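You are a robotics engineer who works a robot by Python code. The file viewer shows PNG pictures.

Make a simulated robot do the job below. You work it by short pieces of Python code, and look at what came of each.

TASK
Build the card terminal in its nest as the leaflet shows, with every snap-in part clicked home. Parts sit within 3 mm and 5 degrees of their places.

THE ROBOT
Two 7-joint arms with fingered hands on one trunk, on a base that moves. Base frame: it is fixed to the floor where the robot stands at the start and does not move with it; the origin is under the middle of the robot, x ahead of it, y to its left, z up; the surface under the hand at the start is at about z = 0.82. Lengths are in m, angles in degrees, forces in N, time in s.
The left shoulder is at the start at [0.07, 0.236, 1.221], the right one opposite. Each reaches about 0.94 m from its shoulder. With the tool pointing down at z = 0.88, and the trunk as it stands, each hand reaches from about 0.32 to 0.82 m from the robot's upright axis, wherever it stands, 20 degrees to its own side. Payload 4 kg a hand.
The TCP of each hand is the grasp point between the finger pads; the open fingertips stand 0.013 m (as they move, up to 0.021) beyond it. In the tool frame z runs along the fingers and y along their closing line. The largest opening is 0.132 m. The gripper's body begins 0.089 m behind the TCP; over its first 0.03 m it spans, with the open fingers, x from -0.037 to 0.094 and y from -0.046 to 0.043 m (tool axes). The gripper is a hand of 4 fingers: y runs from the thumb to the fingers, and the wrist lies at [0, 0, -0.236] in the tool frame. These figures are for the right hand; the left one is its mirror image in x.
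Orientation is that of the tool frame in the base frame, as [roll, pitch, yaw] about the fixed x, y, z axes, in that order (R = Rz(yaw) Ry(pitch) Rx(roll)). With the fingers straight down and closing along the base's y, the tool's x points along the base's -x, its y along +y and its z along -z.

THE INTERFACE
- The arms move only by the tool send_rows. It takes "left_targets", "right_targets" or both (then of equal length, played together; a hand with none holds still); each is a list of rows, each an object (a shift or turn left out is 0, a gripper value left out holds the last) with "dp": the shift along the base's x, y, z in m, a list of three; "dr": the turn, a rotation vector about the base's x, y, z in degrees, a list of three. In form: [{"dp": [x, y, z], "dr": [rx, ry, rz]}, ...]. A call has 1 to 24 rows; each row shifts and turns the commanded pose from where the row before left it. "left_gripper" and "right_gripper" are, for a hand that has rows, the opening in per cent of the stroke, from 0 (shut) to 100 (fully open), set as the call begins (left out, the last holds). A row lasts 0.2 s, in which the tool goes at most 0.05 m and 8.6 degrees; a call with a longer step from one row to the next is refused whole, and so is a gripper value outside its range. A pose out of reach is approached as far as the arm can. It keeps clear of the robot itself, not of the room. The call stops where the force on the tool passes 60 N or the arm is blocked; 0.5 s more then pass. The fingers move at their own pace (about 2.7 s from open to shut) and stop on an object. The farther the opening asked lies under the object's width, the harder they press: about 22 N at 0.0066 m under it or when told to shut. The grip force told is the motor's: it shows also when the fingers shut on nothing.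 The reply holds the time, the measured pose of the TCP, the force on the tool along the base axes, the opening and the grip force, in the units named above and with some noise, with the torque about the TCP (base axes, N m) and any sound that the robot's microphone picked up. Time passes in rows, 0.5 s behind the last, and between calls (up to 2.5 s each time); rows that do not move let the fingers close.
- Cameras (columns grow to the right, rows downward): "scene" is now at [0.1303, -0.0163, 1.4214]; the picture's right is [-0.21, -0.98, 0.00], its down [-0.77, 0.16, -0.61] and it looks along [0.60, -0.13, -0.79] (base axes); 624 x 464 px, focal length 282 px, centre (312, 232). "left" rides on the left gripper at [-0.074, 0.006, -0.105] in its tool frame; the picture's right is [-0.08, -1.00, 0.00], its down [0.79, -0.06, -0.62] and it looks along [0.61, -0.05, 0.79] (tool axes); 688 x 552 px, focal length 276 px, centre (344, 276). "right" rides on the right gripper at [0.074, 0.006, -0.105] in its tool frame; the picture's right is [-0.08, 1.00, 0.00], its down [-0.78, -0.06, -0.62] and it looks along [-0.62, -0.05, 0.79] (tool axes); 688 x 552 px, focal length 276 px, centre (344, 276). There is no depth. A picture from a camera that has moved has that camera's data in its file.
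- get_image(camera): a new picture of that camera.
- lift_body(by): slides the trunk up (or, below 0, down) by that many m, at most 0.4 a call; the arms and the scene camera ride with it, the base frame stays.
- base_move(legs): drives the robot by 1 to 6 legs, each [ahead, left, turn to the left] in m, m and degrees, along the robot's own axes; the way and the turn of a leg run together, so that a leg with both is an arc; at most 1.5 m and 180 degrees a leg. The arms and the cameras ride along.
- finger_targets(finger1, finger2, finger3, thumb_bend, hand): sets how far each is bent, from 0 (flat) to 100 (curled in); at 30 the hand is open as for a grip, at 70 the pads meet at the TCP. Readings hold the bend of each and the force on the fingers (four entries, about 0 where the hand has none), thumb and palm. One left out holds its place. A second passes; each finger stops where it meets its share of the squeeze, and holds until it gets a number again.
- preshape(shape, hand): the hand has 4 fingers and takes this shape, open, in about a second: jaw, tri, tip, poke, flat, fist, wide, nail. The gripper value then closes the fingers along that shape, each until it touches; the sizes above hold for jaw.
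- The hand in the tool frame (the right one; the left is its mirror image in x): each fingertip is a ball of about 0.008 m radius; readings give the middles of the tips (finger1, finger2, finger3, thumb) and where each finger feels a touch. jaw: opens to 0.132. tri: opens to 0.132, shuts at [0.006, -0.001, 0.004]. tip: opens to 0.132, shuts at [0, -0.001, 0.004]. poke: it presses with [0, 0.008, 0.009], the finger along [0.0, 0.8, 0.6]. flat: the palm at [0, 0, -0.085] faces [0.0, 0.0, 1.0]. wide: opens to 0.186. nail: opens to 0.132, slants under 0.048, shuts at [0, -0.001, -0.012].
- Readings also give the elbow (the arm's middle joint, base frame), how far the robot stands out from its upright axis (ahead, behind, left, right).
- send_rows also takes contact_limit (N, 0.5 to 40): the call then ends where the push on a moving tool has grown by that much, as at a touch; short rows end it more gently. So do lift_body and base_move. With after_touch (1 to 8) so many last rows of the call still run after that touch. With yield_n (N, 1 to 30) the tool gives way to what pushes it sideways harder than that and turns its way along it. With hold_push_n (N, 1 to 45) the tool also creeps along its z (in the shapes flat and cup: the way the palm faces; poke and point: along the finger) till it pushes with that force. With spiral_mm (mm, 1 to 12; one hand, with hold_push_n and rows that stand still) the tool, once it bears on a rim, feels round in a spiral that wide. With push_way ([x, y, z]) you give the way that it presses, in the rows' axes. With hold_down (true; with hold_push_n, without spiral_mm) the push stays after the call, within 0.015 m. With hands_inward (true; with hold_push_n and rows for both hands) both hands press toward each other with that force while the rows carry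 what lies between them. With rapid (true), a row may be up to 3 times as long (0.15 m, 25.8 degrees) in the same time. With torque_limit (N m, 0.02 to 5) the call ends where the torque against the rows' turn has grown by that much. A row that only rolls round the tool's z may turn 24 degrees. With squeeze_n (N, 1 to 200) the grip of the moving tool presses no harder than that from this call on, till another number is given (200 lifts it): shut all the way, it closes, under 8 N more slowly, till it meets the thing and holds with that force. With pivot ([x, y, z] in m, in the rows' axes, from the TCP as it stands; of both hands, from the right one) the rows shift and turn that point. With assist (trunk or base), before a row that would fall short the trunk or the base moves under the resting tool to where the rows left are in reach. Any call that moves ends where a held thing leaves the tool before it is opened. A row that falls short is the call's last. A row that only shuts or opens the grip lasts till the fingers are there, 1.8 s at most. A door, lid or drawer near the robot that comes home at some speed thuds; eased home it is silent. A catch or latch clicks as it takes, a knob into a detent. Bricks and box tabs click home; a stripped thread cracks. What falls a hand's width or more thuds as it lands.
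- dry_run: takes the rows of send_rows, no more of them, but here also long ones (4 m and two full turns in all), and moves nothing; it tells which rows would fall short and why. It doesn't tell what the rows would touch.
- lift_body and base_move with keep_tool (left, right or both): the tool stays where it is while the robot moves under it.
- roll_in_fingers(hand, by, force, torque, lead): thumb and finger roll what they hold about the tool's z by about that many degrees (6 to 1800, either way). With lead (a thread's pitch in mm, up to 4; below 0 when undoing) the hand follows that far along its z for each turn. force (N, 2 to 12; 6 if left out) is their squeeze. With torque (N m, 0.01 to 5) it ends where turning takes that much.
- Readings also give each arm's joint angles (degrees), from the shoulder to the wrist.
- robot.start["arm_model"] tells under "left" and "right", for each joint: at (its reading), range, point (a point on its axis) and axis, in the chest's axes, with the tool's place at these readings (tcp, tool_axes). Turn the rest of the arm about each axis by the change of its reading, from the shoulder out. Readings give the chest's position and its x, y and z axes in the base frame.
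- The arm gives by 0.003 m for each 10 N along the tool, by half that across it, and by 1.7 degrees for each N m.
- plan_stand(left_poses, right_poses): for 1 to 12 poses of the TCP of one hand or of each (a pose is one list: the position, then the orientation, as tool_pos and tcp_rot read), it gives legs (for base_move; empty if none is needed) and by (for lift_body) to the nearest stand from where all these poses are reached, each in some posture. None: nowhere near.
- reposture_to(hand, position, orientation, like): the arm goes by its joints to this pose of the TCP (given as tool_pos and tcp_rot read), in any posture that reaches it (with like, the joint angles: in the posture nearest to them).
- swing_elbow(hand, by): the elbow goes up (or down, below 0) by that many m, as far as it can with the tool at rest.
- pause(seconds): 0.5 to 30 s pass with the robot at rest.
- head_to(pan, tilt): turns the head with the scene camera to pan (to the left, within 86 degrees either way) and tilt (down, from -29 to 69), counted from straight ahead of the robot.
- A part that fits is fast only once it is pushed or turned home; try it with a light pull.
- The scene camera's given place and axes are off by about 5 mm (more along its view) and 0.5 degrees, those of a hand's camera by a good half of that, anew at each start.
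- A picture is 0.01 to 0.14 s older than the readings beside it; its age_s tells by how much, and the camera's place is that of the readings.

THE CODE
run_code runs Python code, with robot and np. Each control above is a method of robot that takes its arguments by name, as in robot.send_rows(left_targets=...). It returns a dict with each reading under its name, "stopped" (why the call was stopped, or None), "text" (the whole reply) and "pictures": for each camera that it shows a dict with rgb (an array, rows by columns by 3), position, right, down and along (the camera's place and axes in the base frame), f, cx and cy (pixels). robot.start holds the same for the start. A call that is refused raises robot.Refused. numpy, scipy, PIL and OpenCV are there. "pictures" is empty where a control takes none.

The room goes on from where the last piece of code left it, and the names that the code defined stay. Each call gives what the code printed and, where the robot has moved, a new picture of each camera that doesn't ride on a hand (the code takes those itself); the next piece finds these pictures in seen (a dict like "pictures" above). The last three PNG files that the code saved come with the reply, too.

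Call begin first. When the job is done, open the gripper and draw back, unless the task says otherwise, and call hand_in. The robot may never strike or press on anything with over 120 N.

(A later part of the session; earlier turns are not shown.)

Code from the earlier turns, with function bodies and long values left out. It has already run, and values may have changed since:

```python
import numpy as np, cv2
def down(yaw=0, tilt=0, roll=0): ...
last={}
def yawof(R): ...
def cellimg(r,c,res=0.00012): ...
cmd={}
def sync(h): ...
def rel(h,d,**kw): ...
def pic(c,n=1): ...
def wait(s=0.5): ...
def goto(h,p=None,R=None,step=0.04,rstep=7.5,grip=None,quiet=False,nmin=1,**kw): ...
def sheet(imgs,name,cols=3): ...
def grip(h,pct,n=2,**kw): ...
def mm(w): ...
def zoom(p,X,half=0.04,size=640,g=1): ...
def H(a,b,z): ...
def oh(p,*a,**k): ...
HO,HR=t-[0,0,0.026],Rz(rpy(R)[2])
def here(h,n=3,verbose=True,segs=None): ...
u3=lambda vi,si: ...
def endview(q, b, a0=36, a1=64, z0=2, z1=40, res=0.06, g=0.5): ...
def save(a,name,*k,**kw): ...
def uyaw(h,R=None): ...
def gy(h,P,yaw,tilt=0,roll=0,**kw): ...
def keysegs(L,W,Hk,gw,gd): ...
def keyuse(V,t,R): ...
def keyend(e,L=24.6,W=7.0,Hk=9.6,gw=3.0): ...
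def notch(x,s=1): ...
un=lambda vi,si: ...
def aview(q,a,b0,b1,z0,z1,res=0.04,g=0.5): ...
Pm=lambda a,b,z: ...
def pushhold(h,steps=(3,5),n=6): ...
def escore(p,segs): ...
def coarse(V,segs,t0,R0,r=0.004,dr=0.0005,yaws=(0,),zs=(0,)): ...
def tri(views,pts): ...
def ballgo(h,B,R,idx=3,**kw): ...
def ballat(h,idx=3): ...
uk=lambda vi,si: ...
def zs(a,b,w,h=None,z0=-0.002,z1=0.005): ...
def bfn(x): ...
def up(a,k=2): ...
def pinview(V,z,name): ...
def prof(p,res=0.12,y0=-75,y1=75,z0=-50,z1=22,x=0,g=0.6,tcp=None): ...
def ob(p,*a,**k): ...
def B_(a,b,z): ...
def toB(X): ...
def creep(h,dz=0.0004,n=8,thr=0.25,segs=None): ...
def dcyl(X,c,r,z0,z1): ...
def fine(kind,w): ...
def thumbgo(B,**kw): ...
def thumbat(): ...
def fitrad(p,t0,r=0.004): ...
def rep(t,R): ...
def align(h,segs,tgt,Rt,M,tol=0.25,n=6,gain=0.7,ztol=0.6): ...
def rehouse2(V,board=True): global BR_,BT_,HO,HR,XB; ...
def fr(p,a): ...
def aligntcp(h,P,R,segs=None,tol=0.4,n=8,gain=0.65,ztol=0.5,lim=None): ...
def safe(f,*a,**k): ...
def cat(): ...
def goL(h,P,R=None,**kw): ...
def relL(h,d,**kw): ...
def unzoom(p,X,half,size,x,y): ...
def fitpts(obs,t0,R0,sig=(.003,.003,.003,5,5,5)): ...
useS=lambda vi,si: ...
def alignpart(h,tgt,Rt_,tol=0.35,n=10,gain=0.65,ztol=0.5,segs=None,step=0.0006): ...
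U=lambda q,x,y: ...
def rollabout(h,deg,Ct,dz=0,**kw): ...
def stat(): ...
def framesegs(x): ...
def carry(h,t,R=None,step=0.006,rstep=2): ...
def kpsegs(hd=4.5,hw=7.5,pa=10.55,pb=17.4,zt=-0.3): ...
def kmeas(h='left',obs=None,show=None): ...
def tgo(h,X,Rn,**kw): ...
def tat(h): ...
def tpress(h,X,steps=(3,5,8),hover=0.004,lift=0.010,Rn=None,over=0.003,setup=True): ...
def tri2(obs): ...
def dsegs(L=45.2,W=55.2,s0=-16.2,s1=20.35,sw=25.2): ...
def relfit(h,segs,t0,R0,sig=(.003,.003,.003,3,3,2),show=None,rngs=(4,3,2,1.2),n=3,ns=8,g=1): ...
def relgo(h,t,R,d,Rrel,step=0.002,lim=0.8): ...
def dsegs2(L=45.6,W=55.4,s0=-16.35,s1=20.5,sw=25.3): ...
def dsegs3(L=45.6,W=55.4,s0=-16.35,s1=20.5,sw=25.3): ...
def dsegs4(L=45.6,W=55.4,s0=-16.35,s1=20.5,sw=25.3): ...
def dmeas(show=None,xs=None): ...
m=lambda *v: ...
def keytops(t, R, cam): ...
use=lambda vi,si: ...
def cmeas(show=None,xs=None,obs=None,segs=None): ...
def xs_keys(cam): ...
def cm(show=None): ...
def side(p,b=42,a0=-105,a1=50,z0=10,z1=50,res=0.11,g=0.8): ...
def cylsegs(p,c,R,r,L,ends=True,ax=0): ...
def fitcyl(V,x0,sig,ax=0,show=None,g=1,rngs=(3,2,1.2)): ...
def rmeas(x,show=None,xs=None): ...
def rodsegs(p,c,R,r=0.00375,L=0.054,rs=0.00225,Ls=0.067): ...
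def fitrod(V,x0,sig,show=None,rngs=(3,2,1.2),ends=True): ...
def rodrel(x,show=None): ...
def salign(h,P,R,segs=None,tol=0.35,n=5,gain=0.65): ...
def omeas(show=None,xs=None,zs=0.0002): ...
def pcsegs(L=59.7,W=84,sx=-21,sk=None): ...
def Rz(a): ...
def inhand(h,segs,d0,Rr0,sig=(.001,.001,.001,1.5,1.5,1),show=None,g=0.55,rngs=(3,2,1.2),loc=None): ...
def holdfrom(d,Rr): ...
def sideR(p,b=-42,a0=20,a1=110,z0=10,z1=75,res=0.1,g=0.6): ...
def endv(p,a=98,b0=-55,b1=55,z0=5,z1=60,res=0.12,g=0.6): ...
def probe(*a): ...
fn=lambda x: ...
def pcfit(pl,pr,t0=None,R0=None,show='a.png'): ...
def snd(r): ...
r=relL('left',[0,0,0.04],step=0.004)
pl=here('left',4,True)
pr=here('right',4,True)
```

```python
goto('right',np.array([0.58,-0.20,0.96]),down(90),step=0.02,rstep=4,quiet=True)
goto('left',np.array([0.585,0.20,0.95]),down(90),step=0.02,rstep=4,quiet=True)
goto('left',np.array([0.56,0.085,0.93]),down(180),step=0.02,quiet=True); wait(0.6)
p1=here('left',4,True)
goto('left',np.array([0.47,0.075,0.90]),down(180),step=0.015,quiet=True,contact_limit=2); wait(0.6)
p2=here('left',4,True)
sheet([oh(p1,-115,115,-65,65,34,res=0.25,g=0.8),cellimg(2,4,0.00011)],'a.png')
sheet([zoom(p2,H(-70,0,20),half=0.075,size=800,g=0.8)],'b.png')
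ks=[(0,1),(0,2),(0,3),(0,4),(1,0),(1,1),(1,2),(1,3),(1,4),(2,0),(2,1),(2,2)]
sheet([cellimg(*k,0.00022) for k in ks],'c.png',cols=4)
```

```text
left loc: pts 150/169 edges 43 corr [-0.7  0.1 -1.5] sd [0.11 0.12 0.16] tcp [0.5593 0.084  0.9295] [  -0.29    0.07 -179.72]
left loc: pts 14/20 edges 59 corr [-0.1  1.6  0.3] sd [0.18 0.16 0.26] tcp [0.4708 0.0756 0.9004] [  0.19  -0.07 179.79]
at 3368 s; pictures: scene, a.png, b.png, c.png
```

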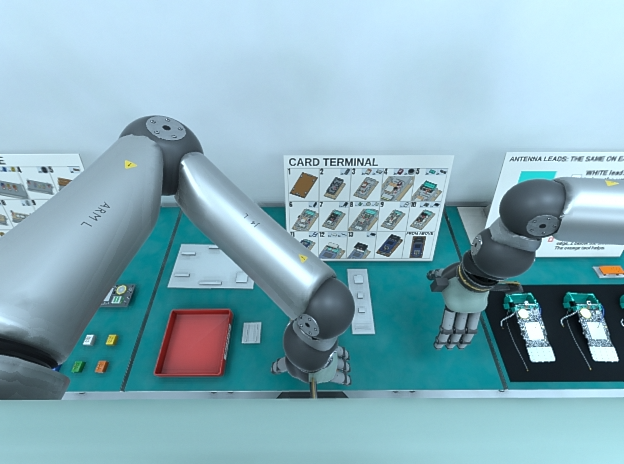

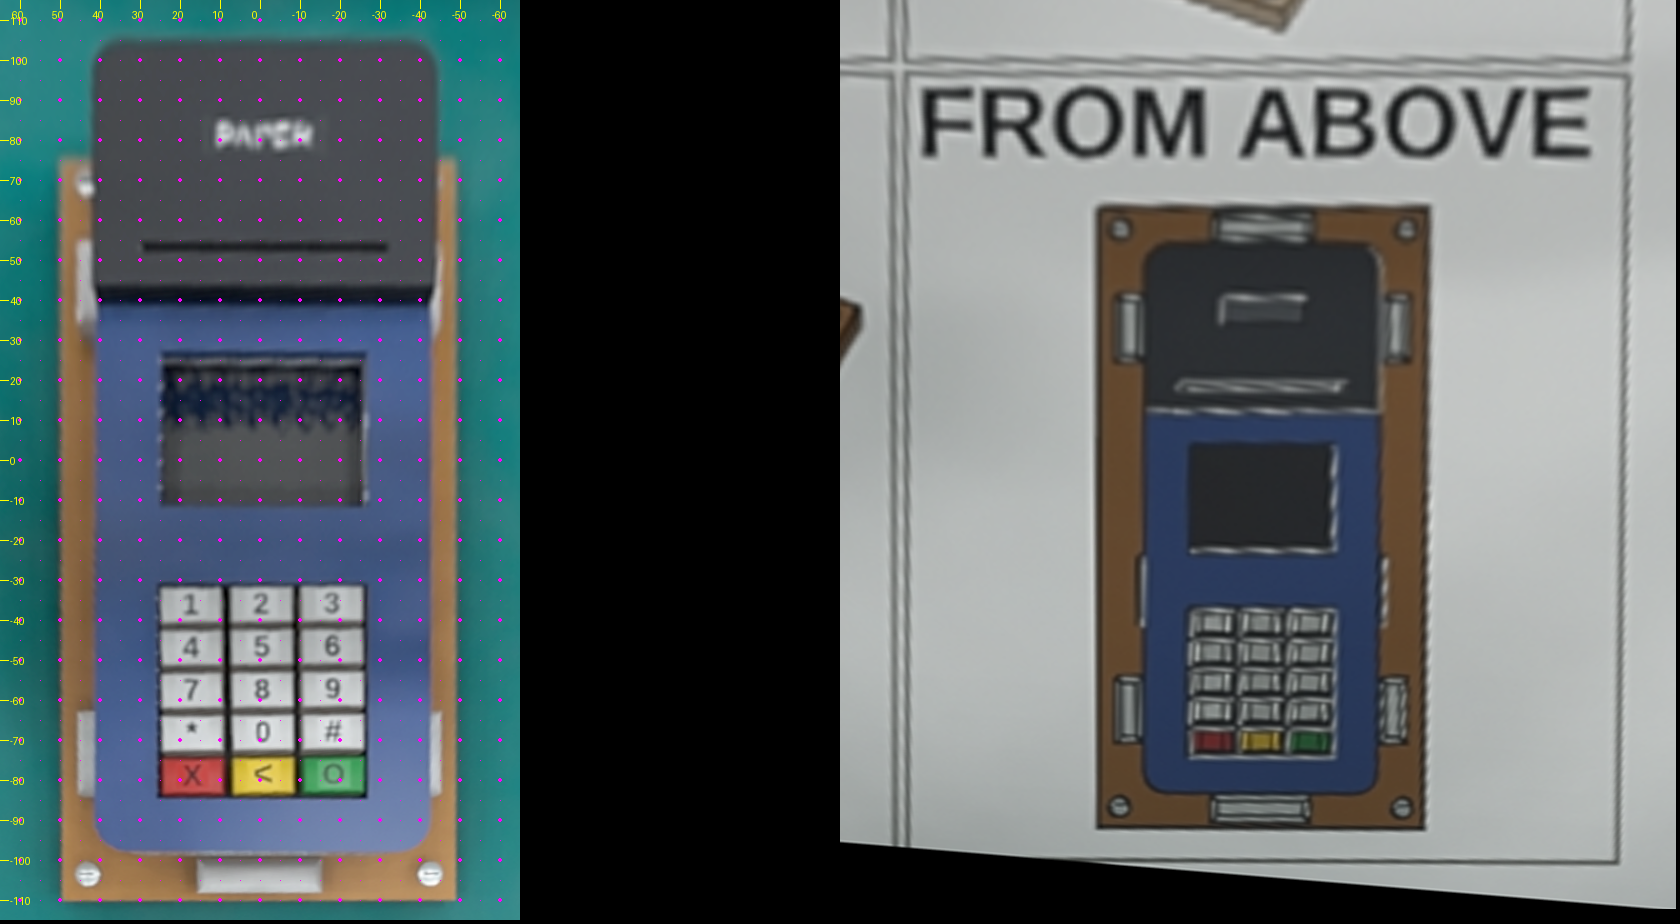

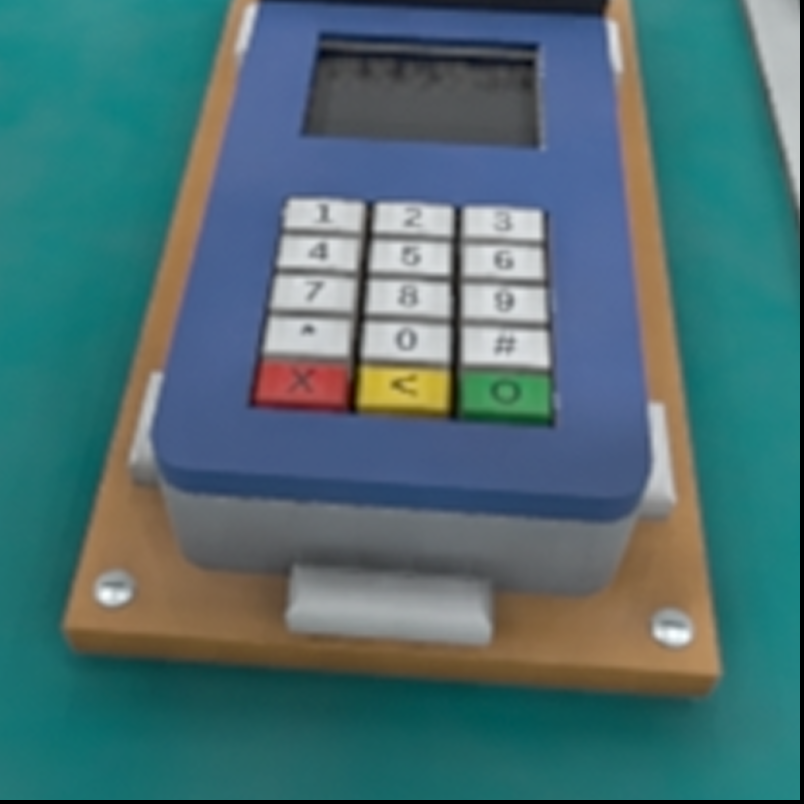

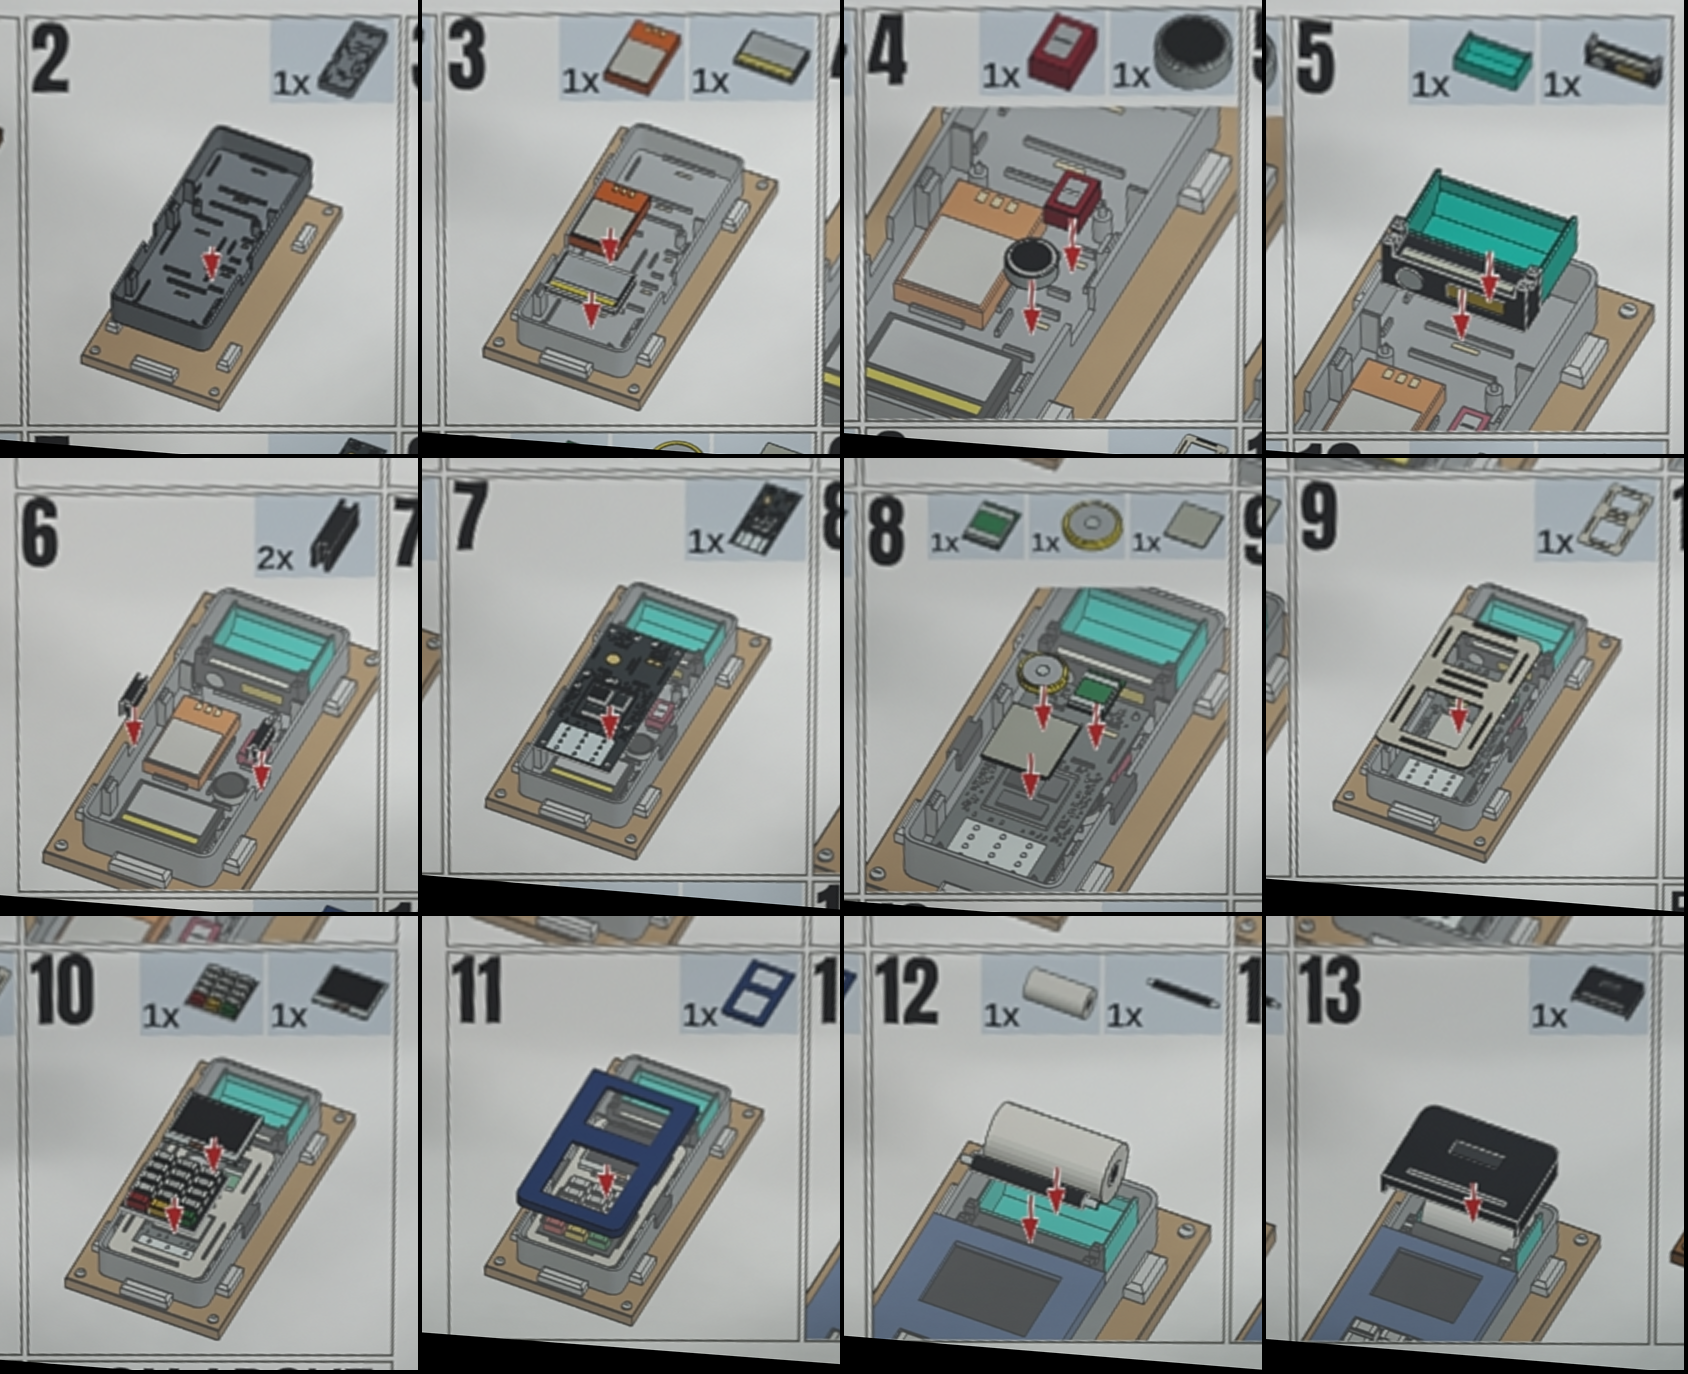

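```python
goto('left',np.array([0.50,0.09,0.98]),down(180),step=0.02,quiet=True)
goto('left',np.array([0.56,0.30,1.02]),down(90),step=0.025,quiet=True)
goto('right',np.array([0.57,-0.20,1.03]),down(90),step=0.02,quiet=True)
r=robot.pause(seconds=3); print(snd(r),r['left_grip_width'],r['right_grip_width'],r['left_finger forces'],r['right_finger forces'])
ps=pic('scene',4); 
from PIL import Image as _I
_I.fromarray(np.asarray(ps['rgb']).astype('uint8')[140:410,120:500]).resize((1330,945),_I.LANCZOS).save('a.png')
```

```text
>> left hand out of reach, approached as far as the arm can: row 6 (row 6: joint 4, 5 at its end (1 is at the shoulder); short by 0.018 m and 7.0 degrees)
[] 0.131 0.1316 [0.0, 0.1, 0.0, 0.0, 0.0, 0.0] [0.1, 0.0, 0.1, 0.0, 0.0, 0.0]
at 3375 s; pictures: scene, a.png
```

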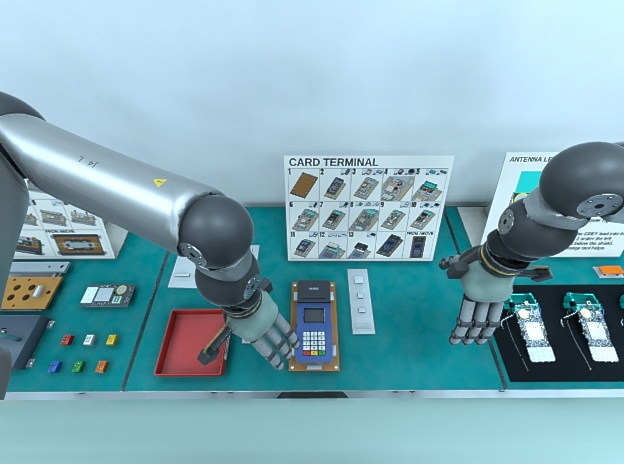

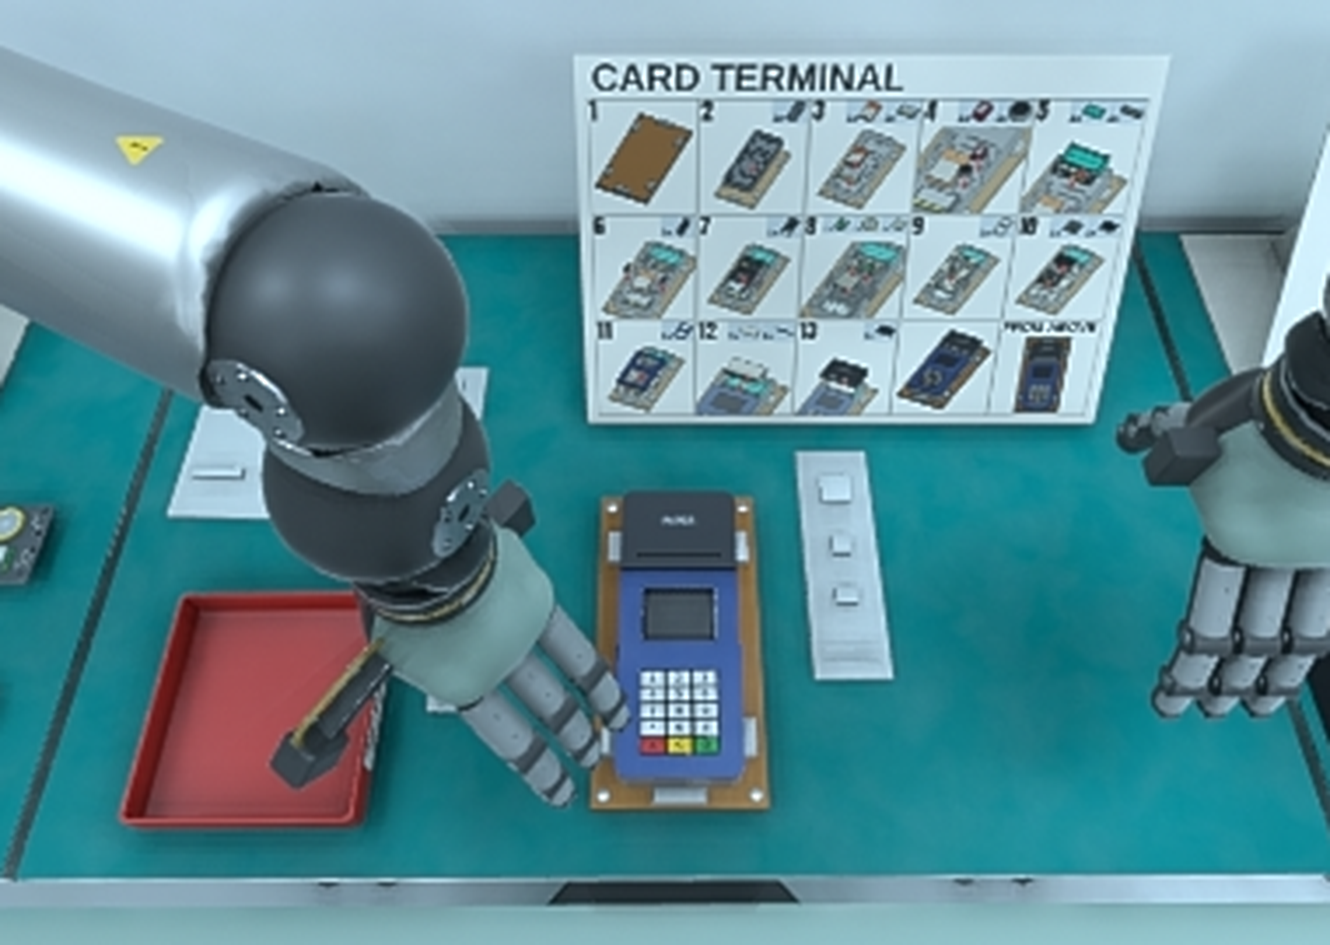

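```python
sync('left'); print(cmd['left'][0].round(3),yawof(cmd['left'][1]).round(0))
r=goto('left',np.array([0.66,0.34,1.0]),down(130),step=0.025,rstep=4,quiet=True); print(r['ok'])
r=robot.pause(seconds=2); sync('left'); print(cmd['left'][0].round(3),snd(r),r['left_finger forces'],r['right_finger forces'],r['left_mean force'],r['right_mean force'])
```

```text
[0.527 0.177 0.996] [  0.  -0. 142.]
True
[0.659 0.34  1.003] [] [0.0, 0.0, 0.0, 0.1, 0.1, 0.1] [0.0, 0.0, 0.1, 0.1, 0.0, 0.0] [0.23, -0.02, 0.15] [-0.01, -0.07, -0.23]
at 3380 s; pictures: scene
```

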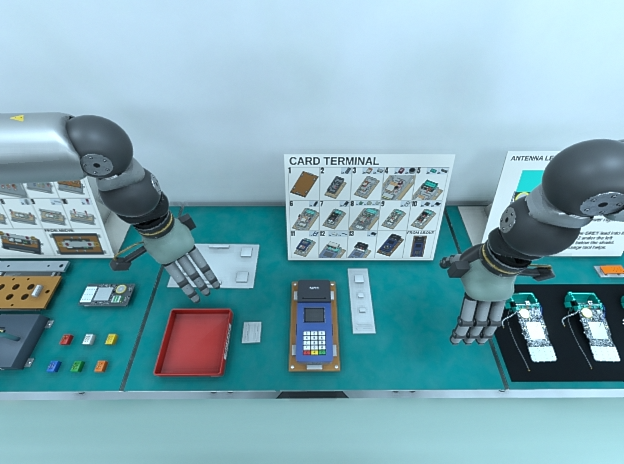

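Request:
hand_in()

```text
Handed in.
```

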